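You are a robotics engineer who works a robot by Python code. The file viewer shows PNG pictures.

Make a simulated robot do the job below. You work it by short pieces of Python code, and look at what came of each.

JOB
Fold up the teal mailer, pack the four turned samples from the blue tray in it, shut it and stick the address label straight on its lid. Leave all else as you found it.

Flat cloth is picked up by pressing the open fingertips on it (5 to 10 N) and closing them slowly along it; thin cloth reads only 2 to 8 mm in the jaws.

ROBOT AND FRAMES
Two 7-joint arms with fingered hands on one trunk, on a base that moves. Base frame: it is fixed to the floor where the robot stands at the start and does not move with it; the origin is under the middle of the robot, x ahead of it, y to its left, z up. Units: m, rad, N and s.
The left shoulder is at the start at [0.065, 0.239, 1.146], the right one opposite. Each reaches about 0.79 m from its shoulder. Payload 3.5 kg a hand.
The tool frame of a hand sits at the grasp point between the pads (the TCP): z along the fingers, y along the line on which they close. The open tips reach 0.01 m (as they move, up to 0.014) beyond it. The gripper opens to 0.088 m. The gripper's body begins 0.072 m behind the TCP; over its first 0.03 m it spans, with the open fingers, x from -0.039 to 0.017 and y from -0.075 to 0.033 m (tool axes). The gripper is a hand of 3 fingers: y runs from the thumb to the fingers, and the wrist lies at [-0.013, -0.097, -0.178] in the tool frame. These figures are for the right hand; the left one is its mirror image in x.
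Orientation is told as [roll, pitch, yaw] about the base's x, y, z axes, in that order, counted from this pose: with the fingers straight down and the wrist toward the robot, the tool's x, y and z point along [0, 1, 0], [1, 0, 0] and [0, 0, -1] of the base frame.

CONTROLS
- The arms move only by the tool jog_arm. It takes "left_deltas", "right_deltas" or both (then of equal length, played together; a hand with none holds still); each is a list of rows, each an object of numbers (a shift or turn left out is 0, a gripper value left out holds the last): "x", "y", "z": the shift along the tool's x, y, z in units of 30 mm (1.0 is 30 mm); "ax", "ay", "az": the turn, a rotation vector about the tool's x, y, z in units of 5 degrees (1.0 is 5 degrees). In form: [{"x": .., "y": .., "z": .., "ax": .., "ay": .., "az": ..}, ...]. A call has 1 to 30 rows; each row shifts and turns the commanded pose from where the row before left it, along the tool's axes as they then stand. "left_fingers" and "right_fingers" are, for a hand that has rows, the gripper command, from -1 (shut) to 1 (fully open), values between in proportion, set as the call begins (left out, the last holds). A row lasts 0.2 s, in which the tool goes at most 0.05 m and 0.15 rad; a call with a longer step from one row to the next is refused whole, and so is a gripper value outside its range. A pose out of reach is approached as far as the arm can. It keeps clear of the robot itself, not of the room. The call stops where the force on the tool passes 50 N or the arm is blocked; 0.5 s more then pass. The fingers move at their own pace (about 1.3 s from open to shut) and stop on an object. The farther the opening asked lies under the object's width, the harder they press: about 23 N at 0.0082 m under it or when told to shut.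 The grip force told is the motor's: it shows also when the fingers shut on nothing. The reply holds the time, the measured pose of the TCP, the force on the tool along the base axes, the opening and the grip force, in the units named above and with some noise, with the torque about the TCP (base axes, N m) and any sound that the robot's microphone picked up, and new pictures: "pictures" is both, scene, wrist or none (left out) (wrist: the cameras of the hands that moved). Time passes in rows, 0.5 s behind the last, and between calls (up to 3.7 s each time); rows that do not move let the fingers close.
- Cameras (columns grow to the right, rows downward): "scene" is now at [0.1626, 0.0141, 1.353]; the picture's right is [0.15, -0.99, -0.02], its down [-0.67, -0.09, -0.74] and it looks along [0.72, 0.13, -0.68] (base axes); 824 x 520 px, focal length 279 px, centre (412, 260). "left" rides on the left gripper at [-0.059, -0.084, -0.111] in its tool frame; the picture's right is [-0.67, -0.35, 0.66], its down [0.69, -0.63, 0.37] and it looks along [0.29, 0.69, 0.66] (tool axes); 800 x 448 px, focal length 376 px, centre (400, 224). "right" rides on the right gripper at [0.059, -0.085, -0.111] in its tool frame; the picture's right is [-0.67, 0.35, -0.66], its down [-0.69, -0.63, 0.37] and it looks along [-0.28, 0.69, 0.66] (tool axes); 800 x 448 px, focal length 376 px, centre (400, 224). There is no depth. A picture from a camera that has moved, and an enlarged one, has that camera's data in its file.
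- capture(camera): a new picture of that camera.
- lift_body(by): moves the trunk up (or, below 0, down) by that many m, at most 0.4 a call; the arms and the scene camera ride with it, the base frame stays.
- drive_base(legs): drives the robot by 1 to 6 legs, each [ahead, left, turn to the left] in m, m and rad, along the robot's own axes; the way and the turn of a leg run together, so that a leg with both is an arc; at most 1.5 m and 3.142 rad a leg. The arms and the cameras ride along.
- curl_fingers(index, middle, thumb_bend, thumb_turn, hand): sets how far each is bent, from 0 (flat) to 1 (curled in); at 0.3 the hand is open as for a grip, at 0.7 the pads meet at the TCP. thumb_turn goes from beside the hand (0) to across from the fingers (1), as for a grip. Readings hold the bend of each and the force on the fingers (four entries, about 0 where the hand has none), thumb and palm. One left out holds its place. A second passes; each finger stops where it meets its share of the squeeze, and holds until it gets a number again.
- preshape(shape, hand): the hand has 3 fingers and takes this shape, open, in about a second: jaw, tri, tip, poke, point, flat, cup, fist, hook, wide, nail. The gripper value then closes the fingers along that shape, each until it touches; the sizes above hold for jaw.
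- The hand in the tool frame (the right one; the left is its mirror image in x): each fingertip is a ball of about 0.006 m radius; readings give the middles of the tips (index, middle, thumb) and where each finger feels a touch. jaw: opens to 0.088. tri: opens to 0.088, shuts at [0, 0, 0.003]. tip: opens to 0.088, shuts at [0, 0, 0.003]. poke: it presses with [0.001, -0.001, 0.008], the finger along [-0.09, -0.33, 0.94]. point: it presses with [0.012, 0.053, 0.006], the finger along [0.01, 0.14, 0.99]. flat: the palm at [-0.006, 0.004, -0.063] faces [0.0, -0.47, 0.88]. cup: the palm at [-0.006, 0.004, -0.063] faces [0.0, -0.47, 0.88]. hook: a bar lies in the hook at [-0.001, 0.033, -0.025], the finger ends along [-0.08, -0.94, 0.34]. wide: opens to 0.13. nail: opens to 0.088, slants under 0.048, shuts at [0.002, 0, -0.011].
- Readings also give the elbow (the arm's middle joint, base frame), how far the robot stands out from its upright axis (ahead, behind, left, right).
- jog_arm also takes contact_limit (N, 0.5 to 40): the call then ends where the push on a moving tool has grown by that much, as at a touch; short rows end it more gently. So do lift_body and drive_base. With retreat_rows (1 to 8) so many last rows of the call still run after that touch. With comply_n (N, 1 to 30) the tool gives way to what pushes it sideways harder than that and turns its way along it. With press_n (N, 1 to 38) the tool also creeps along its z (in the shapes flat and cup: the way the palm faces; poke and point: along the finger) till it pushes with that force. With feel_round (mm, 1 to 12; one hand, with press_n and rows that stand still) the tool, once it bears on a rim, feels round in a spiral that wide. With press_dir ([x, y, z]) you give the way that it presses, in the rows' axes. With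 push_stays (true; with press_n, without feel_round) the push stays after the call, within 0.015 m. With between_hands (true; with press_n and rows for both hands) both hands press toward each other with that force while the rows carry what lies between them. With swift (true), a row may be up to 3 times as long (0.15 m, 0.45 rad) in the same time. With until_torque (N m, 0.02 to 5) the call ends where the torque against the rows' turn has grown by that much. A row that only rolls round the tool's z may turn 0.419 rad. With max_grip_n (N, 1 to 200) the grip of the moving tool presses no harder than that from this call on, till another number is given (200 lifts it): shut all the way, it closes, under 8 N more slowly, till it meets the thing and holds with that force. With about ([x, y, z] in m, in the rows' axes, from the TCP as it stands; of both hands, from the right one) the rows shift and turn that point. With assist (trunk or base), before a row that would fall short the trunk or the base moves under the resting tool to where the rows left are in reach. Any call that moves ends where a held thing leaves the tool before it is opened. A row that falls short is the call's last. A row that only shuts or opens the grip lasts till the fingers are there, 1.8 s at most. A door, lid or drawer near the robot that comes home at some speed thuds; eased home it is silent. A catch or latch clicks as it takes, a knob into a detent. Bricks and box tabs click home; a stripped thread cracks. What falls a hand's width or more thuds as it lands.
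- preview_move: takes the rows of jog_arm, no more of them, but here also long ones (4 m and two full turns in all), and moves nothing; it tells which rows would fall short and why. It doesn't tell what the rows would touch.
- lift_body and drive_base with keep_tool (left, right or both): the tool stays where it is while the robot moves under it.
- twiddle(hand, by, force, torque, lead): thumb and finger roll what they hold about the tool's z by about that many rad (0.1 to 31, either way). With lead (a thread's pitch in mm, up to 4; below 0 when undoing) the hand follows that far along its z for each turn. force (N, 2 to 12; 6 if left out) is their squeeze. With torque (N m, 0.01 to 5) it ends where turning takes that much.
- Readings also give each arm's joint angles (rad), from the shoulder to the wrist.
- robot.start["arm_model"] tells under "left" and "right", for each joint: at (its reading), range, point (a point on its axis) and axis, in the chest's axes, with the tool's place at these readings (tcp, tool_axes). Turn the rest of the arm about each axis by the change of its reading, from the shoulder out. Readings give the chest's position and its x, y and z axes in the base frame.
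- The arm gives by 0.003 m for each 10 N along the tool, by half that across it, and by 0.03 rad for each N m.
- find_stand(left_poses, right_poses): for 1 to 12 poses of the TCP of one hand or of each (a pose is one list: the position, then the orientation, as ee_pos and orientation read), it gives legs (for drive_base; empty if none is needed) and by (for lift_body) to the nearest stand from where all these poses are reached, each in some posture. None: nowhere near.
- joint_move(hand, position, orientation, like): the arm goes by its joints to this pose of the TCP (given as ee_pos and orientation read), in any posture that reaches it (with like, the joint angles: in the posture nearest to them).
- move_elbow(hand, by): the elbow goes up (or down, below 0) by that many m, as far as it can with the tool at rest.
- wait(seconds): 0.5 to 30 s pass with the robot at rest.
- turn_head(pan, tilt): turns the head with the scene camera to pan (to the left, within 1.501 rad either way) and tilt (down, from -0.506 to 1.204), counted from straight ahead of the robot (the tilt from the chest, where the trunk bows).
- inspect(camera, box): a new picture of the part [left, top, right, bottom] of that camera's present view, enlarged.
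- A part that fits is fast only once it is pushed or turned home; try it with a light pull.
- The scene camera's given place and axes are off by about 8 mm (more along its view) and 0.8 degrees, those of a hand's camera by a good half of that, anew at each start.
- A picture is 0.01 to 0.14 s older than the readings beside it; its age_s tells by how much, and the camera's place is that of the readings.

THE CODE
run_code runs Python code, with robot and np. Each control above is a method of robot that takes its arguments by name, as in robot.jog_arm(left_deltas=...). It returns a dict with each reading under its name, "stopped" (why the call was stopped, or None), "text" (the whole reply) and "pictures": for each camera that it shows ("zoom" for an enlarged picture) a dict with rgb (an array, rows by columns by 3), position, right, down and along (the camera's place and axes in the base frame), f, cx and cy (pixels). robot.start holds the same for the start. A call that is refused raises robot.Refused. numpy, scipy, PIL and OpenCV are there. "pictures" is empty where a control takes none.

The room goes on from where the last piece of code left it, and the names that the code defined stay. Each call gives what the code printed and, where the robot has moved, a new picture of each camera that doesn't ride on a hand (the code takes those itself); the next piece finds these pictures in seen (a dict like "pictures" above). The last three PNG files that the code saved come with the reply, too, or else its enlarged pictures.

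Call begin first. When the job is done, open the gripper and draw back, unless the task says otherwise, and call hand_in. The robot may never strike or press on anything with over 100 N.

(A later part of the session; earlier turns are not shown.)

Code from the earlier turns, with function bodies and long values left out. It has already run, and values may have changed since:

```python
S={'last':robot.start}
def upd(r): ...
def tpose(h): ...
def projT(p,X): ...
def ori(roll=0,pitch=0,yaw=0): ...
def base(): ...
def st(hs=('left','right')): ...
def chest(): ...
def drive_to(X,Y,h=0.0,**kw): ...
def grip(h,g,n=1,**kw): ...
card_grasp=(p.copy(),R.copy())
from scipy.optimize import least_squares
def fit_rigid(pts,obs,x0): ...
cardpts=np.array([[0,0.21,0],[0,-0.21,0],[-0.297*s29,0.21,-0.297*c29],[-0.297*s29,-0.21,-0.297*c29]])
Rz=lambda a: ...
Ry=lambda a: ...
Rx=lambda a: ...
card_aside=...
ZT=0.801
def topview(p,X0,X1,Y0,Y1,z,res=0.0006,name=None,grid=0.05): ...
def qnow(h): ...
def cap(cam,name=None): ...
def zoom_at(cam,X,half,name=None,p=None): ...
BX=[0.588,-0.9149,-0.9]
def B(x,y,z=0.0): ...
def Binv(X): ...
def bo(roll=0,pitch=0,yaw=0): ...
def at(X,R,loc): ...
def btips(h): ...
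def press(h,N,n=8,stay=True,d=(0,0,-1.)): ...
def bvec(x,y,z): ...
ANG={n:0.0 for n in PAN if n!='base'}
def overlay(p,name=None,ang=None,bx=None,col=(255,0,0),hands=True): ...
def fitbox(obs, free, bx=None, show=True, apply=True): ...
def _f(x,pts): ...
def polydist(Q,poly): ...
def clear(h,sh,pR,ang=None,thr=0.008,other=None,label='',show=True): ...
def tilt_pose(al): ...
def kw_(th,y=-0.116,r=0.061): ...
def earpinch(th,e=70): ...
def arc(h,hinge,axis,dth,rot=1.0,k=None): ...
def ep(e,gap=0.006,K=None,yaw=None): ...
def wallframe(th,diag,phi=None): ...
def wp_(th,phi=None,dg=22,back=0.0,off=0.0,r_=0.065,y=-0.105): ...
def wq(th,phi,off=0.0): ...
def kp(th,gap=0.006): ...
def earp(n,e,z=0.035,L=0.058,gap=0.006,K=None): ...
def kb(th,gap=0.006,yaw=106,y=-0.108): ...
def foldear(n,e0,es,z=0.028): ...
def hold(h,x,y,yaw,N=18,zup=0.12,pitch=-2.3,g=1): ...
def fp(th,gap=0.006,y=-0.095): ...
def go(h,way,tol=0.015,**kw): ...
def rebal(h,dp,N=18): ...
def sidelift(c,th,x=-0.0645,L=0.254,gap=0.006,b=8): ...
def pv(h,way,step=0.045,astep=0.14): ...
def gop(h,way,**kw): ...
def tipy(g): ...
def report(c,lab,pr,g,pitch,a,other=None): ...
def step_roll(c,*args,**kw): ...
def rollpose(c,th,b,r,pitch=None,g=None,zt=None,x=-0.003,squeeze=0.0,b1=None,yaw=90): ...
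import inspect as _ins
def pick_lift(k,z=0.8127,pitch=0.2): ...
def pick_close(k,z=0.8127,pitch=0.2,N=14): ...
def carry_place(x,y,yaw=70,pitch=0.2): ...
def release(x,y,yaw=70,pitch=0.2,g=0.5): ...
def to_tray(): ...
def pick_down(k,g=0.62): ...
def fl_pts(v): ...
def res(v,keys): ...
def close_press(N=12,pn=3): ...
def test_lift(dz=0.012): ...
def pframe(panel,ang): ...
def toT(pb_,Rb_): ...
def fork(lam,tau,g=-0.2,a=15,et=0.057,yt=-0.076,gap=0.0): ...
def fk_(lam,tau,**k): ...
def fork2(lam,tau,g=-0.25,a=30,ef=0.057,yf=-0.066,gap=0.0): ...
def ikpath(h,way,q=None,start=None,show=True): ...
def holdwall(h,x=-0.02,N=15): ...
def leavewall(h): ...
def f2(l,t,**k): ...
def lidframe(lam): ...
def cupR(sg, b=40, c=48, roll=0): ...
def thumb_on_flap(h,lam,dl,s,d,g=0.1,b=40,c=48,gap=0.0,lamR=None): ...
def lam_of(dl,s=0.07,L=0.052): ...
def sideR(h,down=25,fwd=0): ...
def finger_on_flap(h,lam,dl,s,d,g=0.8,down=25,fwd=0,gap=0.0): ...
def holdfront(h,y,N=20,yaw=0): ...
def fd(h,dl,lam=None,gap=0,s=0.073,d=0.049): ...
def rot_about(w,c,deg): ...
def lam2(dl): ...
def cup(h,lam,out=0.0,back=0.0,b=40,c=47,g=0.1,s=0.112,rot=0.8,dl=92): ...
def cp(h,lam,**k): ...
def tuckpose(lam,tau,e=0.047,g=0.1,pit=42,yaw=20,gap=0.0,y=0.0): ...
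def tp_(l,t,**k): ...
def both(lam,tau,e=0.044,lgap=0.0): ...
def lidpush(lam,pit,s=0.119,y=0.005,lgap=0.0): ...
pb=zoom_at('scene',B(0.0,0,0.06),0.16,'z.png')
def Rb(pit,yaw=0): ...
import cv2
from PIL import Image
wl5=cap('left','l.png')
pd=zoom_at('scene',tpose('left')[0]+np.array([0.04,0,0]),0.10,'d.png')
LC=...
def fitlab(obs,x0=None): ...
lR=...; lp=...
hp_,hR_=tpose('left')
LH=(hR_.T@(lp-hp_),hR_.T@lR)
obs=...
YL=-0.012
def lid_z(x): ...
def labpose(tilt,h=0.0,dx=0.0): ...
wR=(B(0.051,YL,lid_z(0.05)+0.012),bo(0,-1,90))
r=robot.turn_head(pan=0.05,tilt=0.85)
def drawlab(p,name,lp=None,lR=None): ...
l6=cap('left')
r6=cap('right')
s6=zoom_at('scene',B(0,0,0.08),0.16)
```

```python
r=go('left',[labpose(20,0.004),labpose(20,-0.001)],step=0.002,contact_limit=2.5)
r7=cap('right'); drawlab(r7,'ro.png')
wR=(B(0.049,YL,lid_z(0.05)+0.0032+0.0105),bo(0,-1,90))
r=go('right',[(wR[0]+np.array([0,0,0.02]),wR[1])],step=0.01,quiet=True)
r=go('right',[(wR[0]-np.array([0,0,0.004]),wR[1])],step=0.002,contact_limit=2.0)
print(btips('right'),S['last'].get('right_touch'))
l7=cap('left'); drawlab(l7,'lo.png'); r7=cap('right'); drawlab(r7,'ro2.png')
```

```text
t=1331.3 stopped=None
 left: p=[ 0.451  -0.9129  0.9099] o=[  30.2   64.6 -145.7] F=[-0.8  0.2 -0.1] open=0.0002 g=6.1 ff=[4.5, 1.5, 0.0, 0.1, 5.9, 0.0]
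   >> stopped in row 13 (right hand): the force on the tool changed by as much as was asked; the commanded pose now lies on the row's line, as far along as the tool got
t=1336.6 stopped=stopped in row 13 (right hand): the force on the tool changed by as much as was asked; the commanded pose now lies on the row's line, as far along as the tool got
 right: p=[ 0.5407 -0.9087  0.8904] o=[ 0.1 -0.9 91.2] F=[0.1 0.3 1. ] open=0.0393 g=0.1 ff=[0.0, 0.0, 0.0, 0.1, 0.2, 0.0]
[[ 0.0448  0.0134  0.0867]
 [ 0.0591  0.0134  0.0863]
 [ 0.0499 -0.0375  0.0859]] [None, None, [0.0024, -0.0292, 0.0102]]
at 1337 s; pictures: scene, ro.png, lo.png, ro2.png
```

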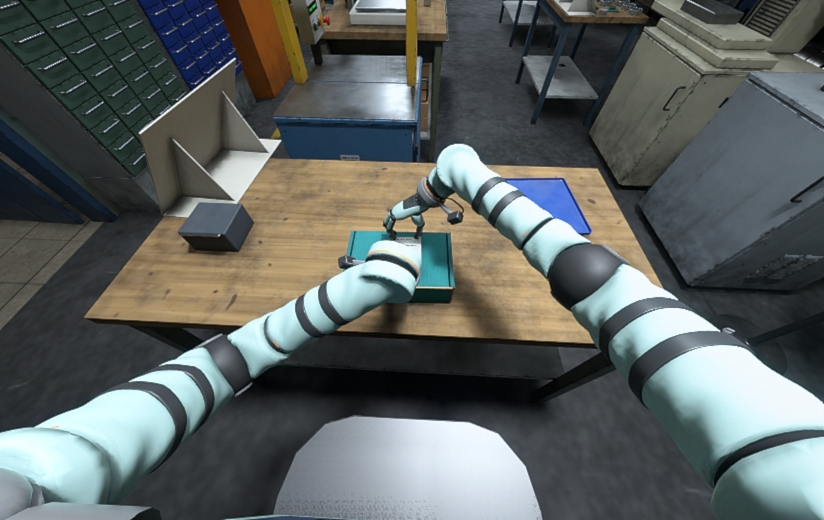

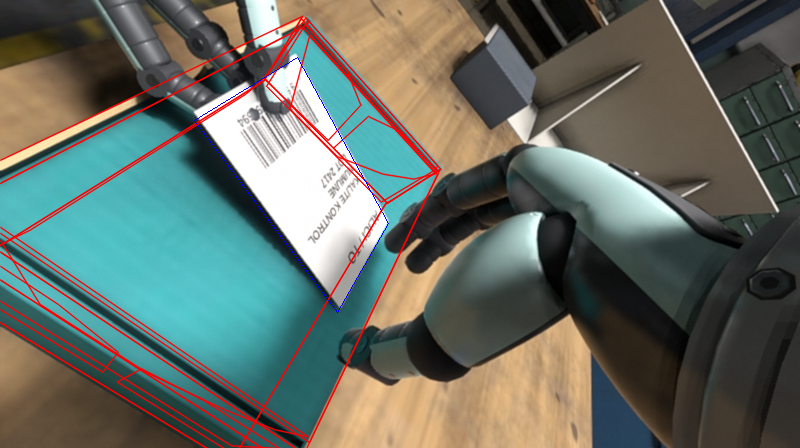

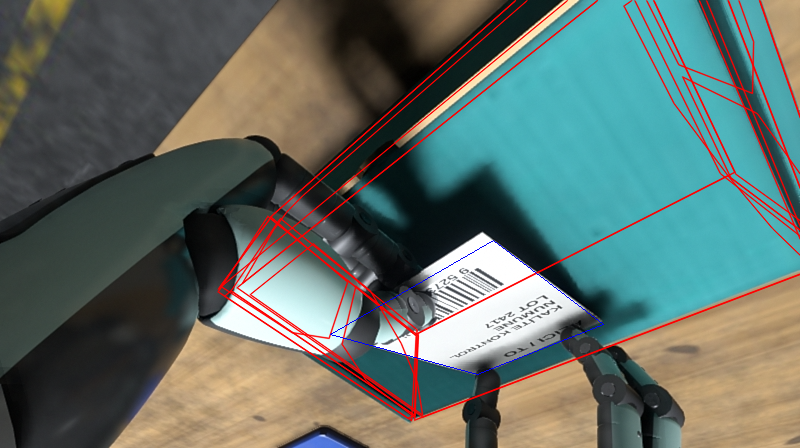

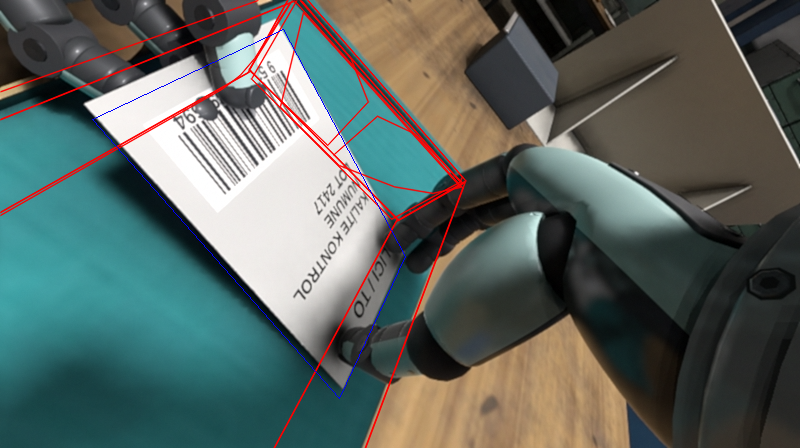

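```python
r=press('right',3,n=8,stay=True); print(btips('right'),S['last'].get('right_touch')); st(['left'])
l8=cap('left','l.png'); r8=cap('right','r.png')
lp,lR=fitlab([(r7,'NR',84,103),(r7,'FR',339,390),(l7,'NL',483,232),(l7,'FL',601,321),(l7,'FR',478,371)],x0=list(B(0,YL,0.095))+[0,20,0])
print(Binv(lp),[Binv(lp+lR@LC[k]).round(4) for k in LC],BX)
```

```text
t=1338.6 stopped=None
 right: p=[ 0.5416 -0.9086  0.8896] o=[ 0.2 -1.  91.2] F=[ 2.  -0.3  3. ] open=0.039 g=0.1 ff=[3.8, 0.1, 0.0, 0.0, 0.0, 0.0]
  tips [ 0.0452  0.0132  0.0856  0.0505 -0.0386  0.0857]
[[ 0.0452  0.0132  0.0856]
 [ 0.0599  0.0135  0.0855]
 [ 0.0505 -0.0386  0.0857]] [[0.0089, 0.0266, 0.0105], None, None]
t=1338.6 stopped=None
 left: p=[ 0.4509 -0.9129  0.9098] o=[  30.    64.5 -145.8] F=[-0.9 -0.1 -0.4] open=0.0002 g=6.1 ff=[3.8, 3.0, 0.1, 0.0, 5.9, 0.1]
label [ 0.494  -0.9103  0.8967] rpy [-1.3 20.5  1.7] res [-1.3  0.7 -0.5 -0.7  2.1  0.6  1.  -2.7 -0.8  3.2]
[ 0.0028 -0.0125  0.0957] [array([-0.0512,  0.0253,  0.1149]), array([-0.05  , -0.0512,  0.1165]), array([ 0.0568, -0.0503,  0.0765]), array([0.0555, 0.0262, 0.0749])] [np.float64(0.49101469875885934), np.float64(-0.8978641825622955), np.float64(1.2217764673137579)]
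at 1339 s; pictures: scene, l.png, r.png
```

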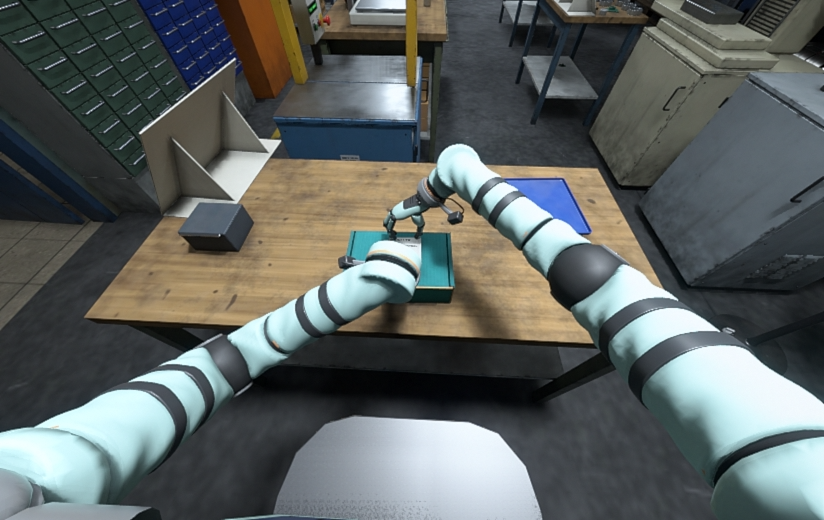

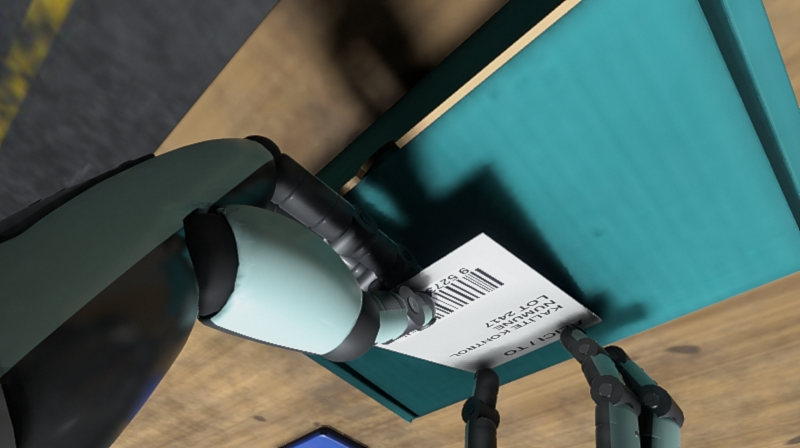

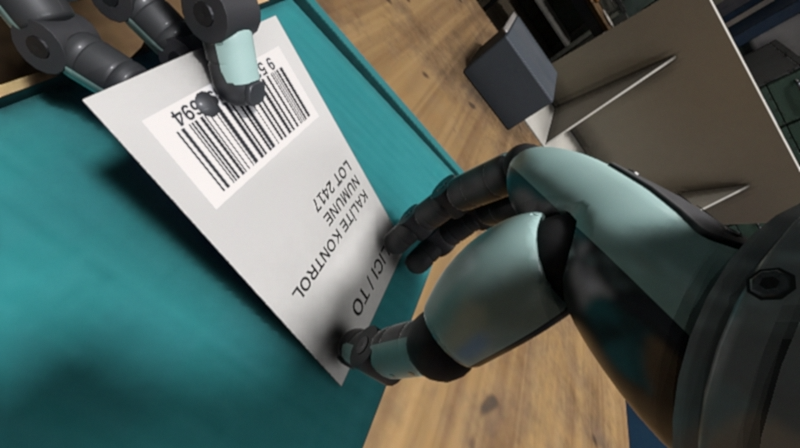

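```python
p,R=tpose('right')
r=go('right',[(p+np.array([0,0,-0.0005]),bo(0,-3.2,90))],astep=0.02,quiet=True)
r=press('right',4,n=8,stay=True); print(S['last'].get('right_touch'))
pL,RL=tpose('left')
for dx,dz in [(0,0),(-0.008,-0.002),(-0.018,-0.007),(-0.03,-0.007)]:
    clear('left',-0.75,(pL+bvec(dx,0,dz),RL),ANG,thr=0.012)
r8=cap('right','r.png')
```

```text
t=1341.1 stopped=None
 right: p=[ 0.5414 -0.9088  0.8894] o=[-0.3 -3.  91. ] F=[1.9 0.2 5.4] open=0.0403 g=0.1 ff=[0.0, 0.1, 0.0, 0.1, 6.1, 0.0]
  tips [ 0.0453  0.0135  0.0865  0.0502 -0.0395  0.0845]
[None, None, [0.0031, -0.0303, 0.0109]]
 left F/idx0:12 F/idx1:12 F/mid0:8 F/mid1:8 lid/idx1:12 lid/mid0:9 lid/mid1:9 tuck/mid0:9 tuck/mid1:9
 left F/idx0:9 F/idx1:9 F/mid0:6 F/mid1:6 lid/idx1:10 lid/idx2:11 lid/mid0:10 lid/mid1:8 lid/mid2:11 tuck/idx1:10 tuck/mid0:10 tuck/mid1:8
 left F/idx0:9 F/idx1:4 F/idx2:8 F/mid0:9 F/mid1:2 F/mid2:8 lid/idx1:5 lid/idx2:6 lid/mid1:4 lid/mid2:6 tuck/idx1:5 tuck/idx2:6 tuck/mid1:4 tuck/mid2:6
 left F/idx1:4 F/idx2:5 F/mid1:4 F/mid2:5 lid/idx1:7 lid/idx2:8 lid/mid1:7 lid/mid2:8 tuck/idx1:7 tuck/idx2:8 tuck/mid1:7 tuck/mid2:8
at 1341 s; pictures: scene, r.png
```

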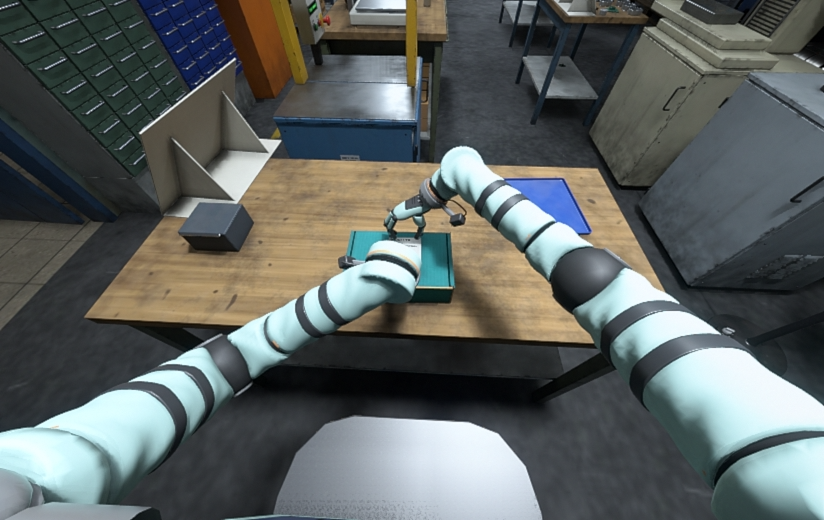

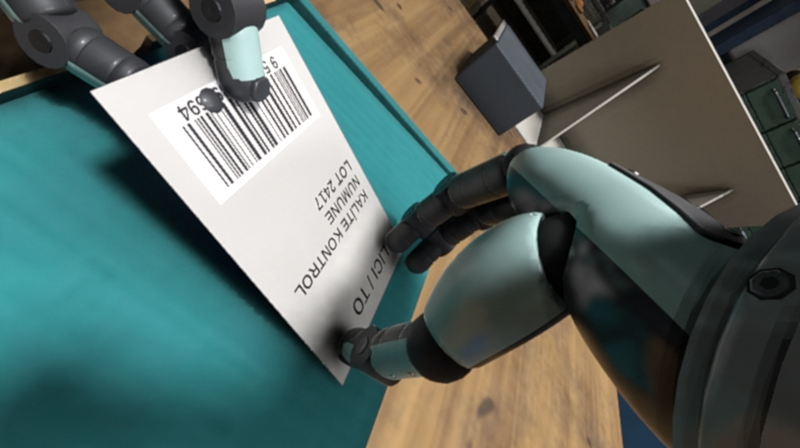

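```python
p,R=tpose('right')
r=go('right',[(p,bo(0,-1.9,90))],astep=0.02,quiet=True)
r=press('right',4,n=8,stay=True); print(S['last'].get('right_touch'))
r=robot.jog_arm(left_deltas=[{}]*3,left_fingers=-0.8,max_grip_n=200); upd(r); st()
r9=cap('right','r.png'); l9=cap('left','l.png')
```

```text
t=1343.4 stopped=None
 right: p=[ 0.542  -0.9084  0.8883] o=[ 0.2 -2.2 91.7] F=[ 1.3 -0.3  5.1] open=0.0406 g=0.1 ff=[0.1, 0.0, 0.0, 0.0, 5.3, 0.0]
  tips [ 0.0456  0.0138  0.0851  0.0508 -0.0384  0.085 ]
[None, None, [0.0028, -0.0302, 0.0092]]
t=1349.0 stopped=None
 left: p=[ 0.4509 -0.9128  0.91  ] o=[  30.1   64.6 -145.7] F=[-0.5 -0.5  0.1] open=0.0038 g=0.1 ff=[0.3, 0.1, 0.0, 0.0, 0.0, 0.1]
 right: p=[ 0.5419 -0.9083  0.888 ] o=[ 0.3 -1.9 91.7] F=[-0.1  0.4  3.3] open=0.0398 g=0.0 ff=[0.0, 0.1, 0.0, 0.1, 3.9, 0.0]
at 1349 s; pictures: scene, r.png, l.png
```

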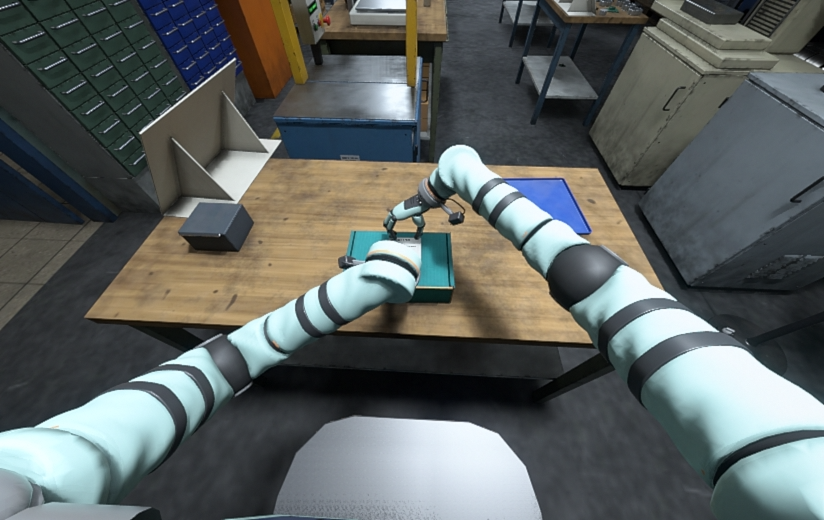

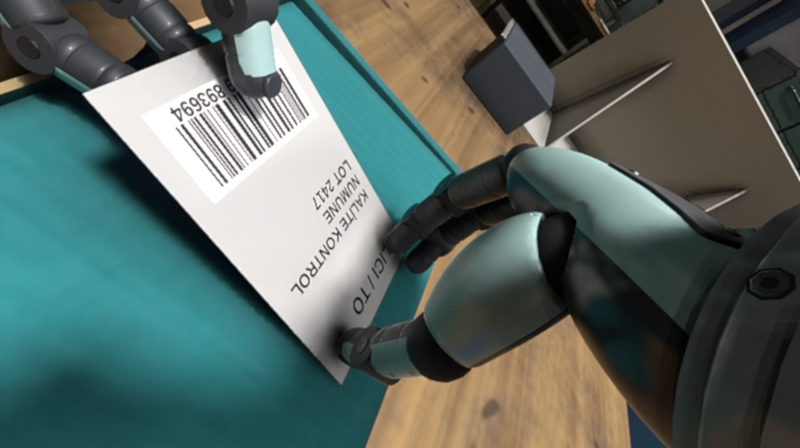

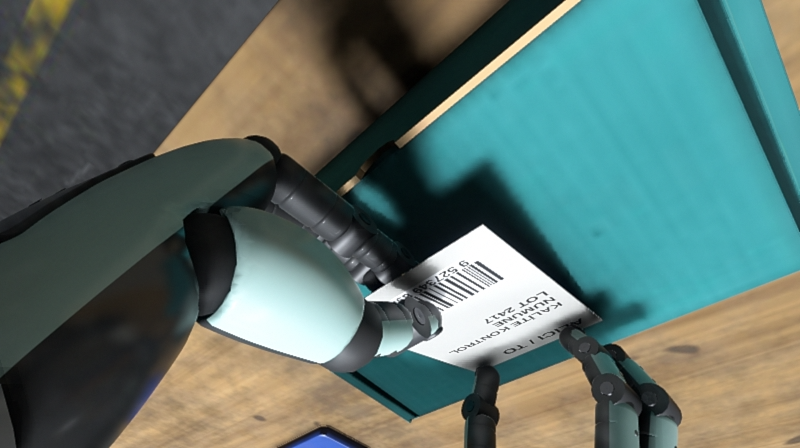

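```python
pL,RL=tpose('left')
r=go('left',[(pL+bvec(-0.004,0,-0.003),RL),(pL+bvec(-0.010,0,-0.005),RL)],step=0.0015,tol=1); st(['right'])
r9=cap('right','r1.png')
r=go('left',[(pL+bvec(-0.02,0,-0.007),RL),(pL+bvec(-0.032,0,-0.005),RL)],step=0.0015,tol=1); st(['right'])
r=robot.wait(seconds=1.0); upd(r)
r9=cap('right','r.png'); l9=cap('left','l.png')
```

```text
t=1351.3 stopped=None
 left: p=[ 0.4389 -0.9118  0.9042] o=[  30.1   64.6 -145.7] F=[-1.1  0.5 -0.2] open=0.0038 g=0.0 ff=[0.2, 0.2, 0.0, 0.0, 0.0, 0.0]
t=1351.3 stopped=None
 right: p=[ 0.5412 -0.9084  0.888 ] o=[ 0.3 -1.9 91.7] F=[ 0.3 -0.4  5.6] open=0.0375 g=0.1 ff=[0.0, 0.1, 0.0, 0.0, 5.2, 0.0]
t=1354.8 stopped=None
 left: p=[ 0.4204 -0.9137  0.9047] o=[  30.2   64.6 -145.7] F=[-0.5 -0.1  0. ] open=0.0082 g=0.0 ff=[0.1, 0.0, 0.1, 0.0, 0.1, 0.0]
t=1354.8 stopped=None
 right: p=[ 0.5423 -0.9101  0.8862] o=[ 0.3 -1.9 91.6] F=[ 0.5 -0.9  4.4] open=0.0397 g=0.1 ff=[0.0, 0.0, 0.0, 0.1, 4.2, 0.0]
at 1356 s; pictures: scene, r1.png, r.png, l.png
```

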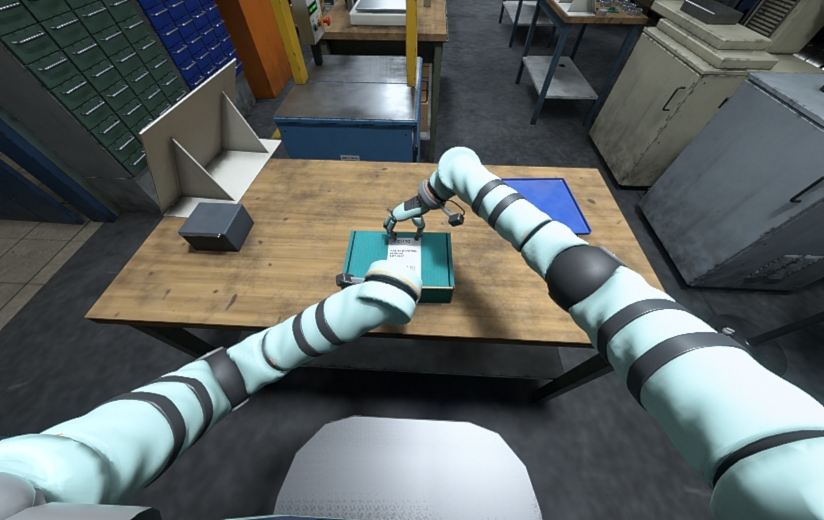

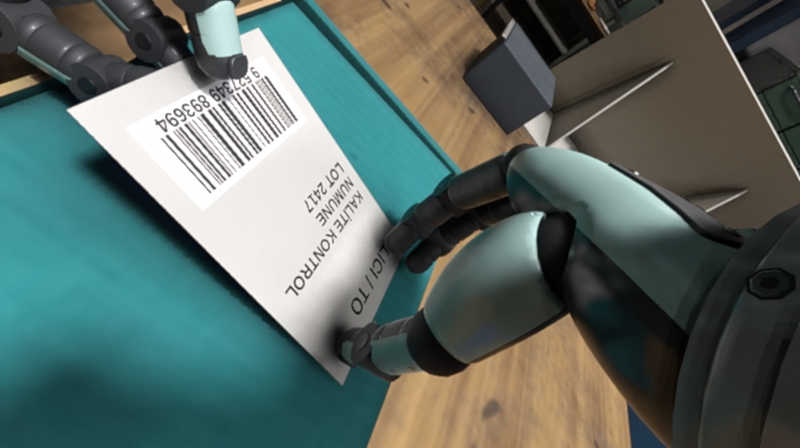

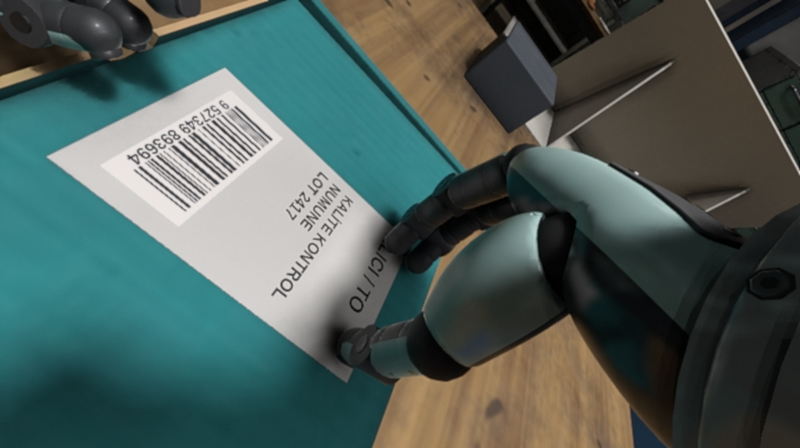

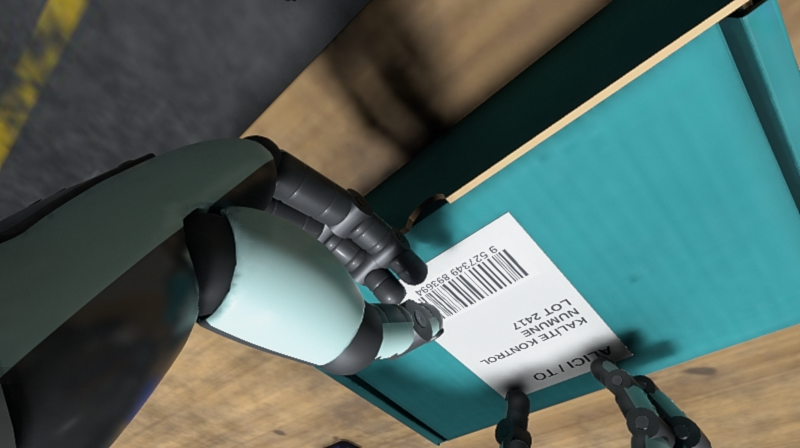

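```python
pL,RL=tpose('left')
gop('left',[(pL+np.array([-0.01,0,0.04]),RL),(np.array([0.42,-0.72,0.99]),Rb(40,-10))],quiet=True)
s9=zoom_at('scene',B(0,0,0.075),0.15,'z.png')
topview(s9,0.39,0.59,-1.04,-0.76,ZT+0.075,0.00035,'t.png')
```

```text
at 1359 s; pictures: scene, z.png, t.png
```

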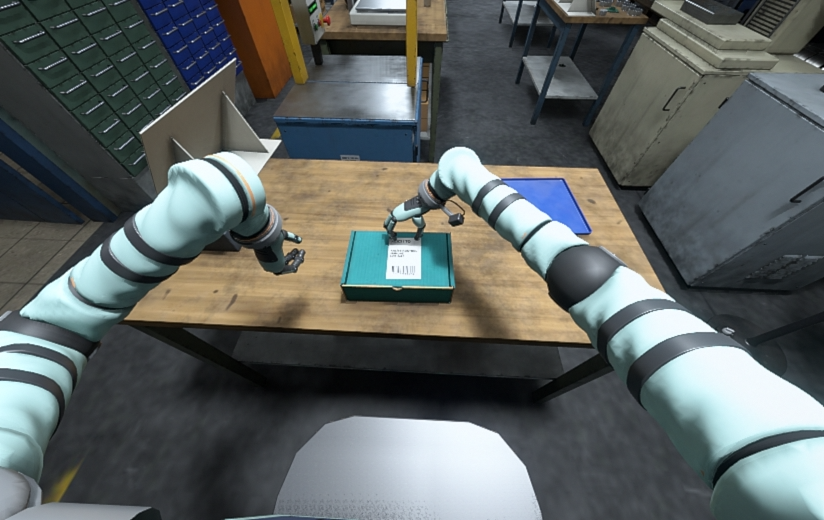

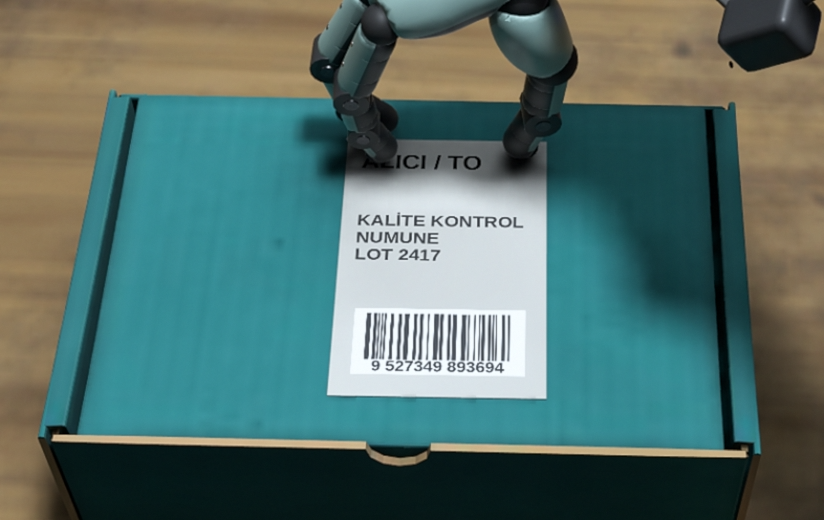

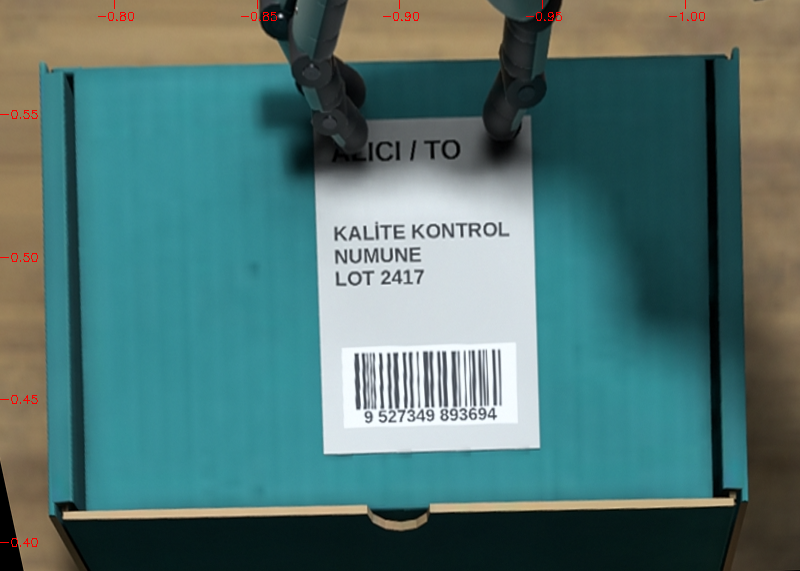

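```python
def dab(x,y,pit,N=6,yaw=90):
    R=bo(0,pit,yaw); z0=lid_z(x)+0.0105
    go('right',[(B(x,y,z0+0.012),R),(B(x,y,z0+0.002),R)],step=0.012,quiet=True)
    r=robot.jog_arm(right_deltas=[{}]*8,press_n=N); upd(r)
    print((x,y),'z %.4f'%(tpose('right')[0][2]-ZT),S['last']['right_finger forces'],[l for l in r['text'].split('\n') if 'sound' in l or 'hear' in l])
    p,R=tpose('right'); go('right',[(p+np.array([0,0,0.013]),R)],step=0.007,quiet=True,tol=1)
p,R=tpose('right'); go('right',[(p+np.array([0,0,0.013]),R)],step=0.007,quiet=True,tol=1)
for x,pit in [(0.04,-0.8),(0.015,-1.5),(-0.015,-1.5),(-0.043,-0.5),(-0.043,-2.6)]:
    dab(x,YL,pit)
grip('right',-0.85,n=3)
for x in (-0.035,0.0,0.03):
    dab(x,YL,-1.0)
gop('right',[(B(0.02,-0.06,0.14),bo(0,0,80)),(np.array([0.48,-1.13,0.97]),ori(0,0,40))],quiet=True)
s9=zoom_at('scene',B(0,0,0.075),0.15,'z.png')
topview(s9,0.39,0.59,-1.04,-0.76,ZT+0.075,0.00035,'t.png')
```

```text
(0.04, -0.012) z 0.0835 [0.1, 2.8, 0.0, 0.0, 3.2, 0.0] []
(0.015, -0.012) z 0.0833 [0.0, 0.1, 0.0, 0.0, 7.1, 0.0] []
(-0.015, -0.012) z 0.0824 [0.1, 0.0, 0.1, 0.1, 7.3, 0.0] []
(-0.043, -0.012) z 0.0808 [0.0, 3.1, 0.1, 0.0, 1.7, 0.0] []
(-0.043, -0.012) z 0.0823 [0.0, 0.1, 0.0, 0.1, 6.2, 0.0] []
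t=1380.4 stopped=None
 right: p=[ 0.4494 -0.9092  0.8941] o=[ 0.2 -2.1 91.2] F=[-0.5  0.1  0. ] open=0.0049 g=0.0 ff=[0.0, 0.0, 0.0, 0.1, 0.0, 0.0]
(-0.035, -0.012) z 0.0813 [0.2, 0.3, 0.0, 0.0, 5.5, 0.1] []
(0.0, -0.012) z 0.0826 [0.0, 0.0, 0.1, 0.0, 7.6, 0.0] []
(0.03, -0.012) z 0.0843 [0.1, 0.0, 0.1, 0.1, 6.0, 0.0] []
at 1395 s; pictures: scene, z.png, t.png
```

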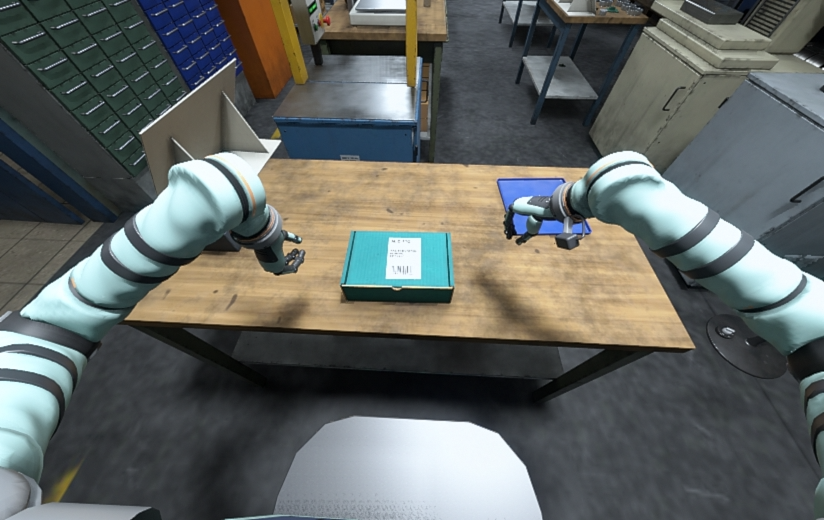

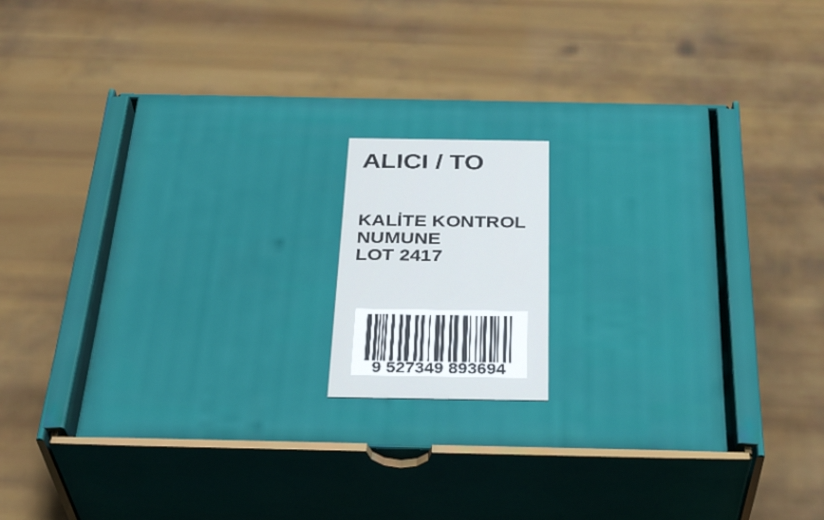

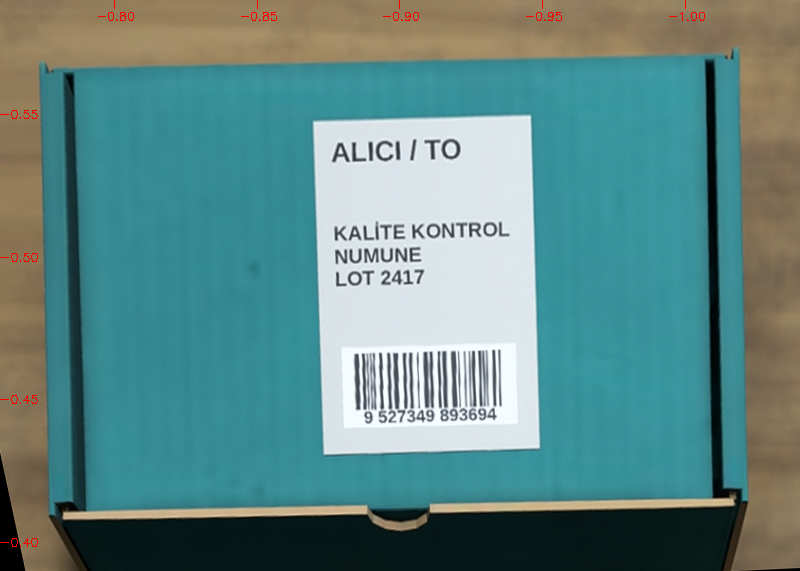

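```python
def wipe(x0,x1,y,N=4,yaw=90,pit=-1.0):
    R=bo(0,pit,yaw); z0=lid_z(x0)+0.0095
    go('right',[(B(x0,y,z0+0.02),R),(B(x0,y,z0+0.001),R)],step=0.015,quiet=True)
    r=robot.jog_arm(right_deltas=[{}]*6,press_n=N); upd(r)
    n=max(3,int(abs(x1-x0)/0.004)); d=R.T@bvec((x1-x0)/n,0,0)/0.03
    r=robot.jog_arm(right_deltas=[{'x':float(d[0]),'y':float(d[1]),'z':float(d[2])}]*n,press_n=N); upd(r); st(['right'])
    p,R=tpose('right'); go('right',[(p+np.array([0,0,0.02]),R)],step=0.007,quiet=True,tol=1)
gop('right',[(B(0.0,-0.06,0.14),bo(0,0,80))],quiet=True)
wipe(-0.01,0.002,YL)
gop('right',[(B(0.02,-0.06,0.14),bo(0,0,80)),(np.array([0.48,-1.10,0.97]),ori(0,0,50))],quiet=True)
s9=zoom_at('scene',B(0,0,0.075),0.15)
topview(s9,0.39,0.59,-1.04,-0.76,ZT+0.075,0.00035,'t.png')
```

```text
t=1401.8 stopped=None
 right: p=[ 0.4913 -0.9127  0.8849] o=[-0.1 -1.1 91.2] F=[-0.9  0.1  3.5] open=0.0083 g=0.2 ff=[1.3, 0.7, 0.0, 0.1, 2.2, 0.1]
at 1405 s; pictures: scene, t.png
```

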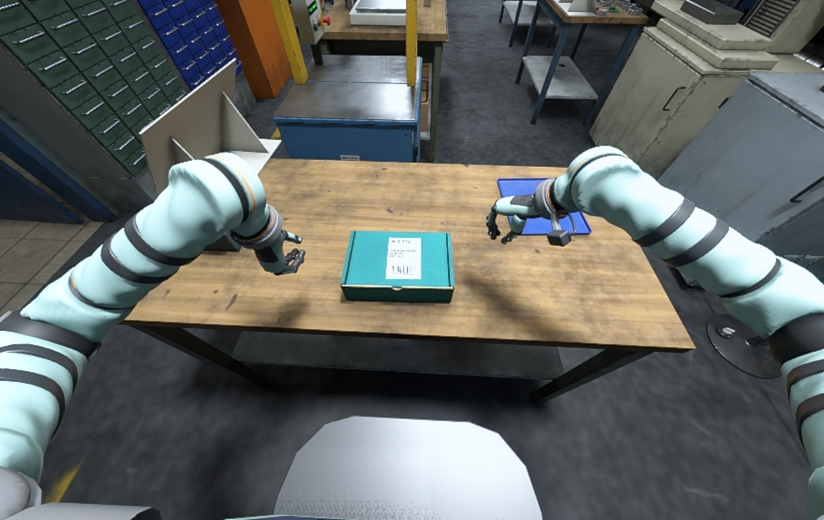

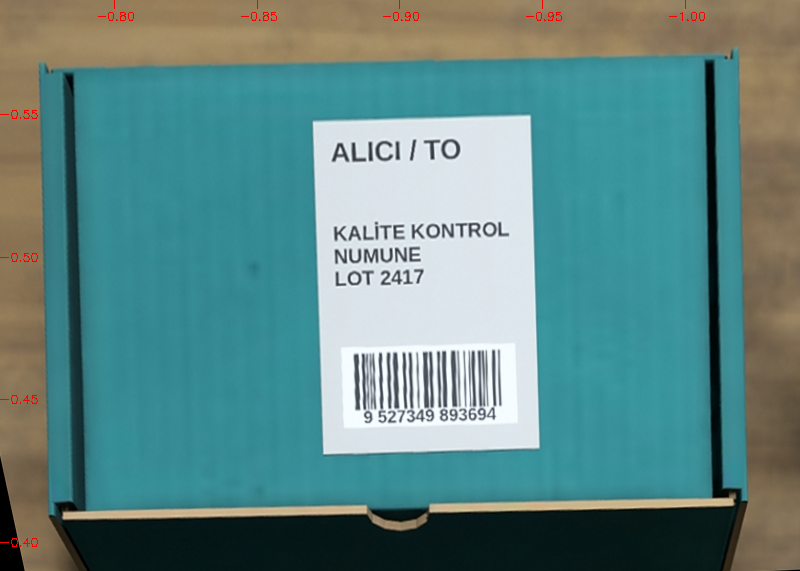

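```python
gop('right',[(B(0.0,-0.06,0.14),bo(0,0,80))],quiet=True)
wipe(0.046,-0.046,YL,N=5)
wipe(-0.046,0.046,YL+0.024,N=5)
wipe(0.046,-0.046,YL-0.024,N=5)
gop('right',[(B(-0.06,-0.03,0.14),bo(0,-15,40))],grip=0.8,quiet=True)
def padpose(x,y,h):
    R=bo(0,-35,0); return at(B(x,y,lid_z(x)+0.006+h),R,np.array([0.005,tipy(0.8),0.0025]))
clear('right',0.8,padpose(-0.035,YL+0.005,0),ANG,thr=0.01)
gop('right',[padpose(-0.035,YL+0.005,0.03),padpose(-0.035,YL+0.005,0.003)],quiet=True)
R=tpose('right')[1]; dn=R.T@np.array([0,0,-1.0])
r=robot.jog_arm(right_deltas=[{}]*8,press_n=2,press_dir=[float(v) for v in dn]); upd(r); st(['right']); print(S['last'].get('right_touch'))
d=R.T@bvec(-0.0015,0,0)/0.03
r=robot.jog_arm(right_deltas=[{'x':float(d[0]),'y':float(d[1]),'z':float(d[2])}]*5+[{}]*4,press_n=2,press_dir=[float(v) for v in dn]); upd(r); st(['right']); print(S['last'].get('right_mean force'))
p,R=tpose('right'); go('right',[(p+np.array([0,0,0.03]),R)],step=0.007,quiet=True,tol=1)
gop('right',[(p+np.array([-0.01,-0.03,0.08]),R),(np.array([0.44,-1.12,0.97]),ori(0,-15,20))],quiet=True)
s9=zoom_at('scene',B(0,0,0.075),0.15)
topview(s9,0.39,0.59,-1.04,-0.76,ZT+0.075,0.00035,'t.png')
```

```text
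t=1415.4 stopped=None
 right: p=[ 0.4475 -0.9105  0.8839] o=[-0.2 -0.9 91.1] F=[2.3 0.3 7.2] open=0.0068 g=0.1 ff=[0.1, 0.0, 0.0, 0.1, 6.4, 0.0]
t=1424.2 stopped=None
 right: p=[ 0.5359 -0.8844  0.8859] o=[ 0.2 -1.2 91.7] F=[-2.  -1.8  4.2] open=0.0054 g=0.8 ff=[1.2, 0.5, 0.1, 0.1, 3.5, 0.1]
t=1433.5 stopped=None
 right: p=[ 0.4474 -0.9365  0.8821] o=[ 0.1 -1.2 91. ] F=[1.  0.4 4.2] open=0.0062 g=0.2 ff=[0.0, 0.0, 0.0, 0.0, 4.3, 0.0]
 right lid/idx1:3 lid/idx2:-1 lid/mid2:-2
t=1441.2 stopped=None
 right: p=[ 0.4173 -0.9099  0.8535] o=[ -0.3 -35.1   1.5] F=[ 0.3 -0.8  1.2] open=0.0795 g=0.1 ff=[0.8, 0.9, 0.0, 0.0, 0.0, 0.1]
[[0.0056, 0.0441, 0.0073], [-0.0092, 0.0431, 0.007], None]
t=1443.1 stopped=None
 right: p=[ 0.4099 -0.9086  0.8544] o=[ -0.3 -35.1   1.5] F=[ 0.4 -0.6  2.3] open=0.0803 g=0.1 ff=[1.0, 1.3, 0.1, 0.1, 0.0, 0.0]
[0.79, 0.77, 2.17]
at 1447 s; pictures: scene, t.png
```

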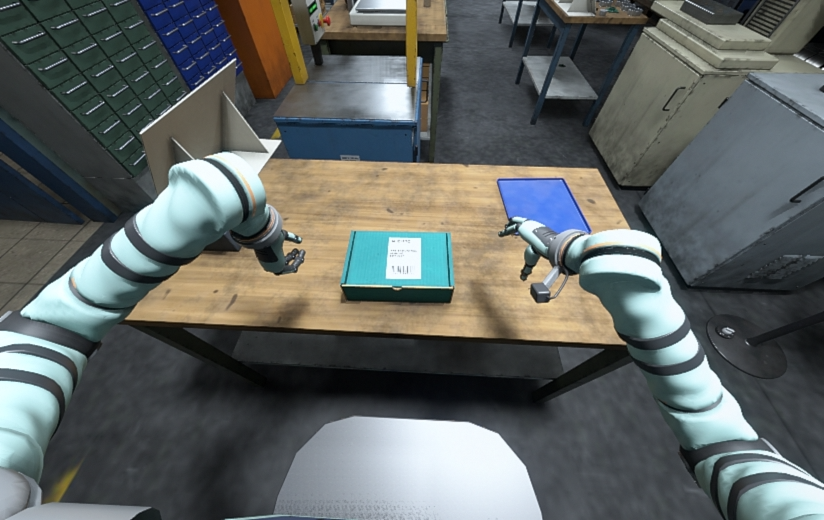

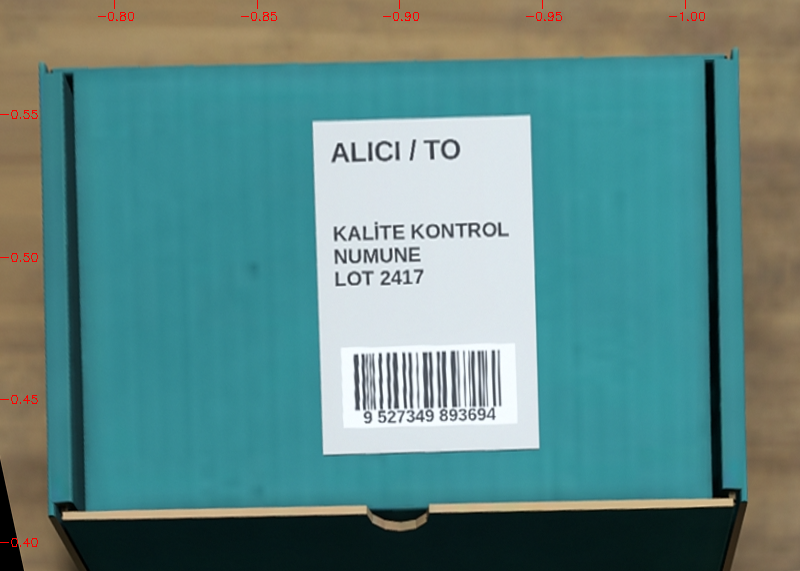

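```python
gop('left',[(np.array([0.44,-0.66,1.02]),ori(0,0,-120)),(np.array([0.44,-0.64,1.02]),ori(0,0,-70)),(np.array([0.42,-0.64,1.03]),ori(0,0,-30))],quiet=True,grip=0)
print(qnow('left'))
Rp=Ry(-22)@ori(0,0,87)
def pp(X,z=0.035): return (np.array([X,BX[1],ZT+z]),Rp)
x0=BX[0]-0.079-0.012
clear('right',0.9,pp(x0),ANG,thr=0.012)
way=[pp(x0-0.02,0.10),pp(x0-0.015),pp(x0),pp(x0+0.195)]
print(pv('right',way)); ikpath('right',way)
```

```text
[ 0.559  1.567 -0.433  2.149  1.733 -1.098  0.567]
 right F/idx1:9 F/idx2:5 F/mid0:2 F/mid1:-5 F/mid2:-7 F/thb1:11 F/thb2:8 lid/mid0:9 lid/mid1:8 tuck/idx2:10 tuck/mid0:8 tuck/mid1:0 tuck/mid2:-4 tuck/thb2:12
True
   [ 0.71  0.4  -0.87  2.    1.05 -1.44  0.06] err 0.0000 margin 0.22 elbow [ 0.23 -1.25  0.98]
   [ 0.62  0.38 -0.93  1.85  0.92 -1.23 -0.11] err 0.0000 margin 0.55 elbow [ 0.2  -1.25  0.96]
   [ 0.65  0.38 -0.92  1.8   0.94 -1.2  -0.14] err 0.0000 margin 0.71 elbow [ 0.21 -1.25  0.97]
   [ 1.1   0.14 -0.78  0.75  1.46 -0.92 -0.94] err 0.0000 margin 0.55 elbow [ 0.3  -1.15  1.06]
at 1454 s; pictures: scene
```

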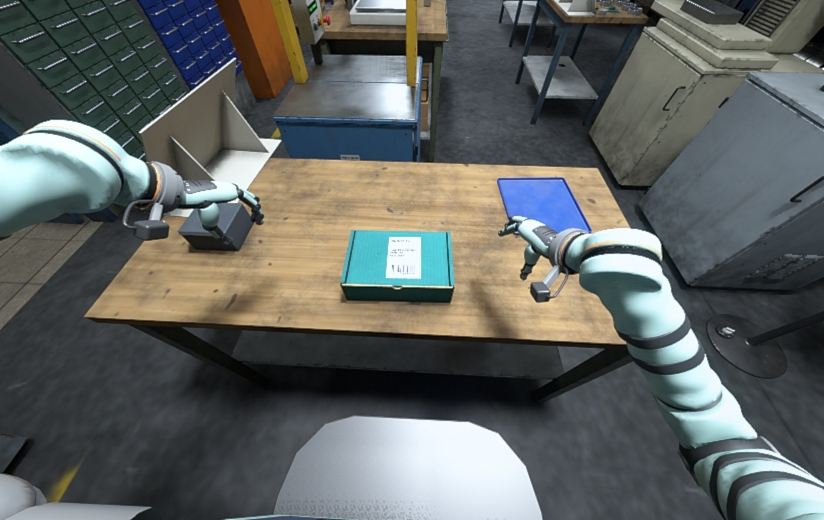

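```python
Rp=Ry(-22)@ori(0,0,95.5)
x0=BX[0]-0.079-0.014
clear('right',0.9,pp(x0),ANG,thr=0.008)
gop('right',[pp(x0-0.025,0.12),pp(x0-0.015),pp(x0)],grip=0.9,quiet=True)
r=go('right',[pp(x0+0.03)],step=0.004,contact_limit=8)
r=go('right',[pp(x0+0.19)],step=0.008,contact_limit=8)
print(qnow('right'))
```

```text
right F/mid1:5 F/mid2:1 F/thb1:7 F/thb2:3 tuck/mid2:5 tuck/thb2:7
t=1460.2 stopped=None
 right: p=[ 0.4301 -0.8991  0.836 ] o=[-21.9   2.2  95.4] F=[-2.1 -0.1 -0.2] open=0.0798 g=0.0 ff=[0.0, 1.4, 0.0, 0.1, 0.8, 0.0]
t=1467.0 stopped=None
 right: p=[ 0.5898 -0.8984  0.8347] o=[-21.8   2.1  94.8] F=[-1.1 -0.2  0.2] open=0.0803 g=0.0 ff=[0.2, 0.8, 0.0, 0.1, 0.7, 0.0]
[ 1.105  0.119 -0.716  0.717  1.489 -1.056 -1.063]
at 1467 s; pictures: scene
```

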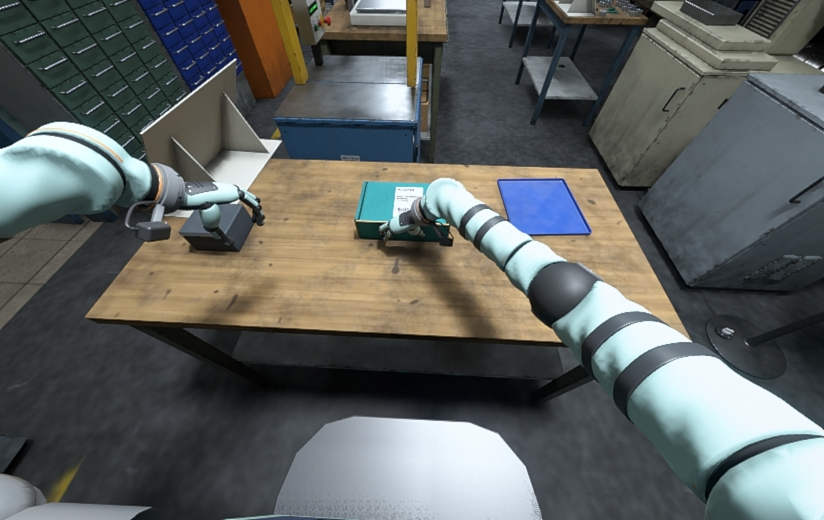

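```python
r=robot.drive_base(legs=[[0.108,0,0]],contact_limit=8); upd(r); st(); print(base())
p,R=tpose('right')
r=go('right',[(p+np.array([0.012,0,0]),R)],step=0.004,contact_limit=8)
gop('right',[(p+np.array([-0.03,0,0.01]),R),(p+np.array([-0.08,-0.03,0.10]),R),(np.array([0.56,-1.16,1.0]),ori(0,0,30))],quiet=True)
BX[0]=p[0]+0.012+0.0905
r=robot.turn_head(pan=0.05,tilt=0.65); upd(r)
pb=zoom_at('scene',B(0,0,0.05),0.17,'z.png'); overlay(pb,'o.png',hands=False)
print(card_grasp, card_aside, cardpts)
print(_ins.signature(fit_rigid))
```

```text
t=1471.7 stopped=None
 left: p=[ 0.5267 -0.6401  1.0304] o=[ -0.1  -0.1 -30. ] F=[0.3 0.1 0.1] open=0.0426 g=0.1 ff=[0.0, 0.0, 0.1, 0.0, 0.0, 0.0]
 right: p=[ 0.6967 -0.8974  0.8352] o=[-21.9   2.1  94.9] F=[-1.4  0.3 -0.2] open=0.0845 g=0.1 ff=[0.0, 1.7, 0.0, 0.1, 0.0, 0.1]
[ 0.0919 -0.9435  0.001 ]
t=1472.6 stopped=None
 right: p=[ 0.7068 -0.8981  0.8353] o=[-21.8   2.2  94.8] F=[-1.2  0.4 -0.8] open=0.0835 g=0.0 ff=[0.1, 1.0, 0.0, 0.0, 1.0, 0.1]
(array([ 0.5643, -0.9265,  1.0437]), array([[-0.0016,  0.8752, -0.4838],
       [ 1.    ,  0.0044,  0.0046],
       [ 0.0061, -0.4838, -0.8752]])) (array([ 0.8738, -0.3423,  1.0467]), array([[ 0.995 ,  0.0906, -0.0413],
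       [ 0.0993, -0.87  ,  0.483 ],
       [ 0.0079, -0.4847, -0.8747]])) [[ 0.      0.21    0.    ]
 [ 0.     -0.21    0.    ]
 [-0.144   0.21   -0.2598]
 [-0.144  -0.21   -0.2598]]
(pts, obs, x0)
at 1478 s; pictures: scene, z.png, o.png
```

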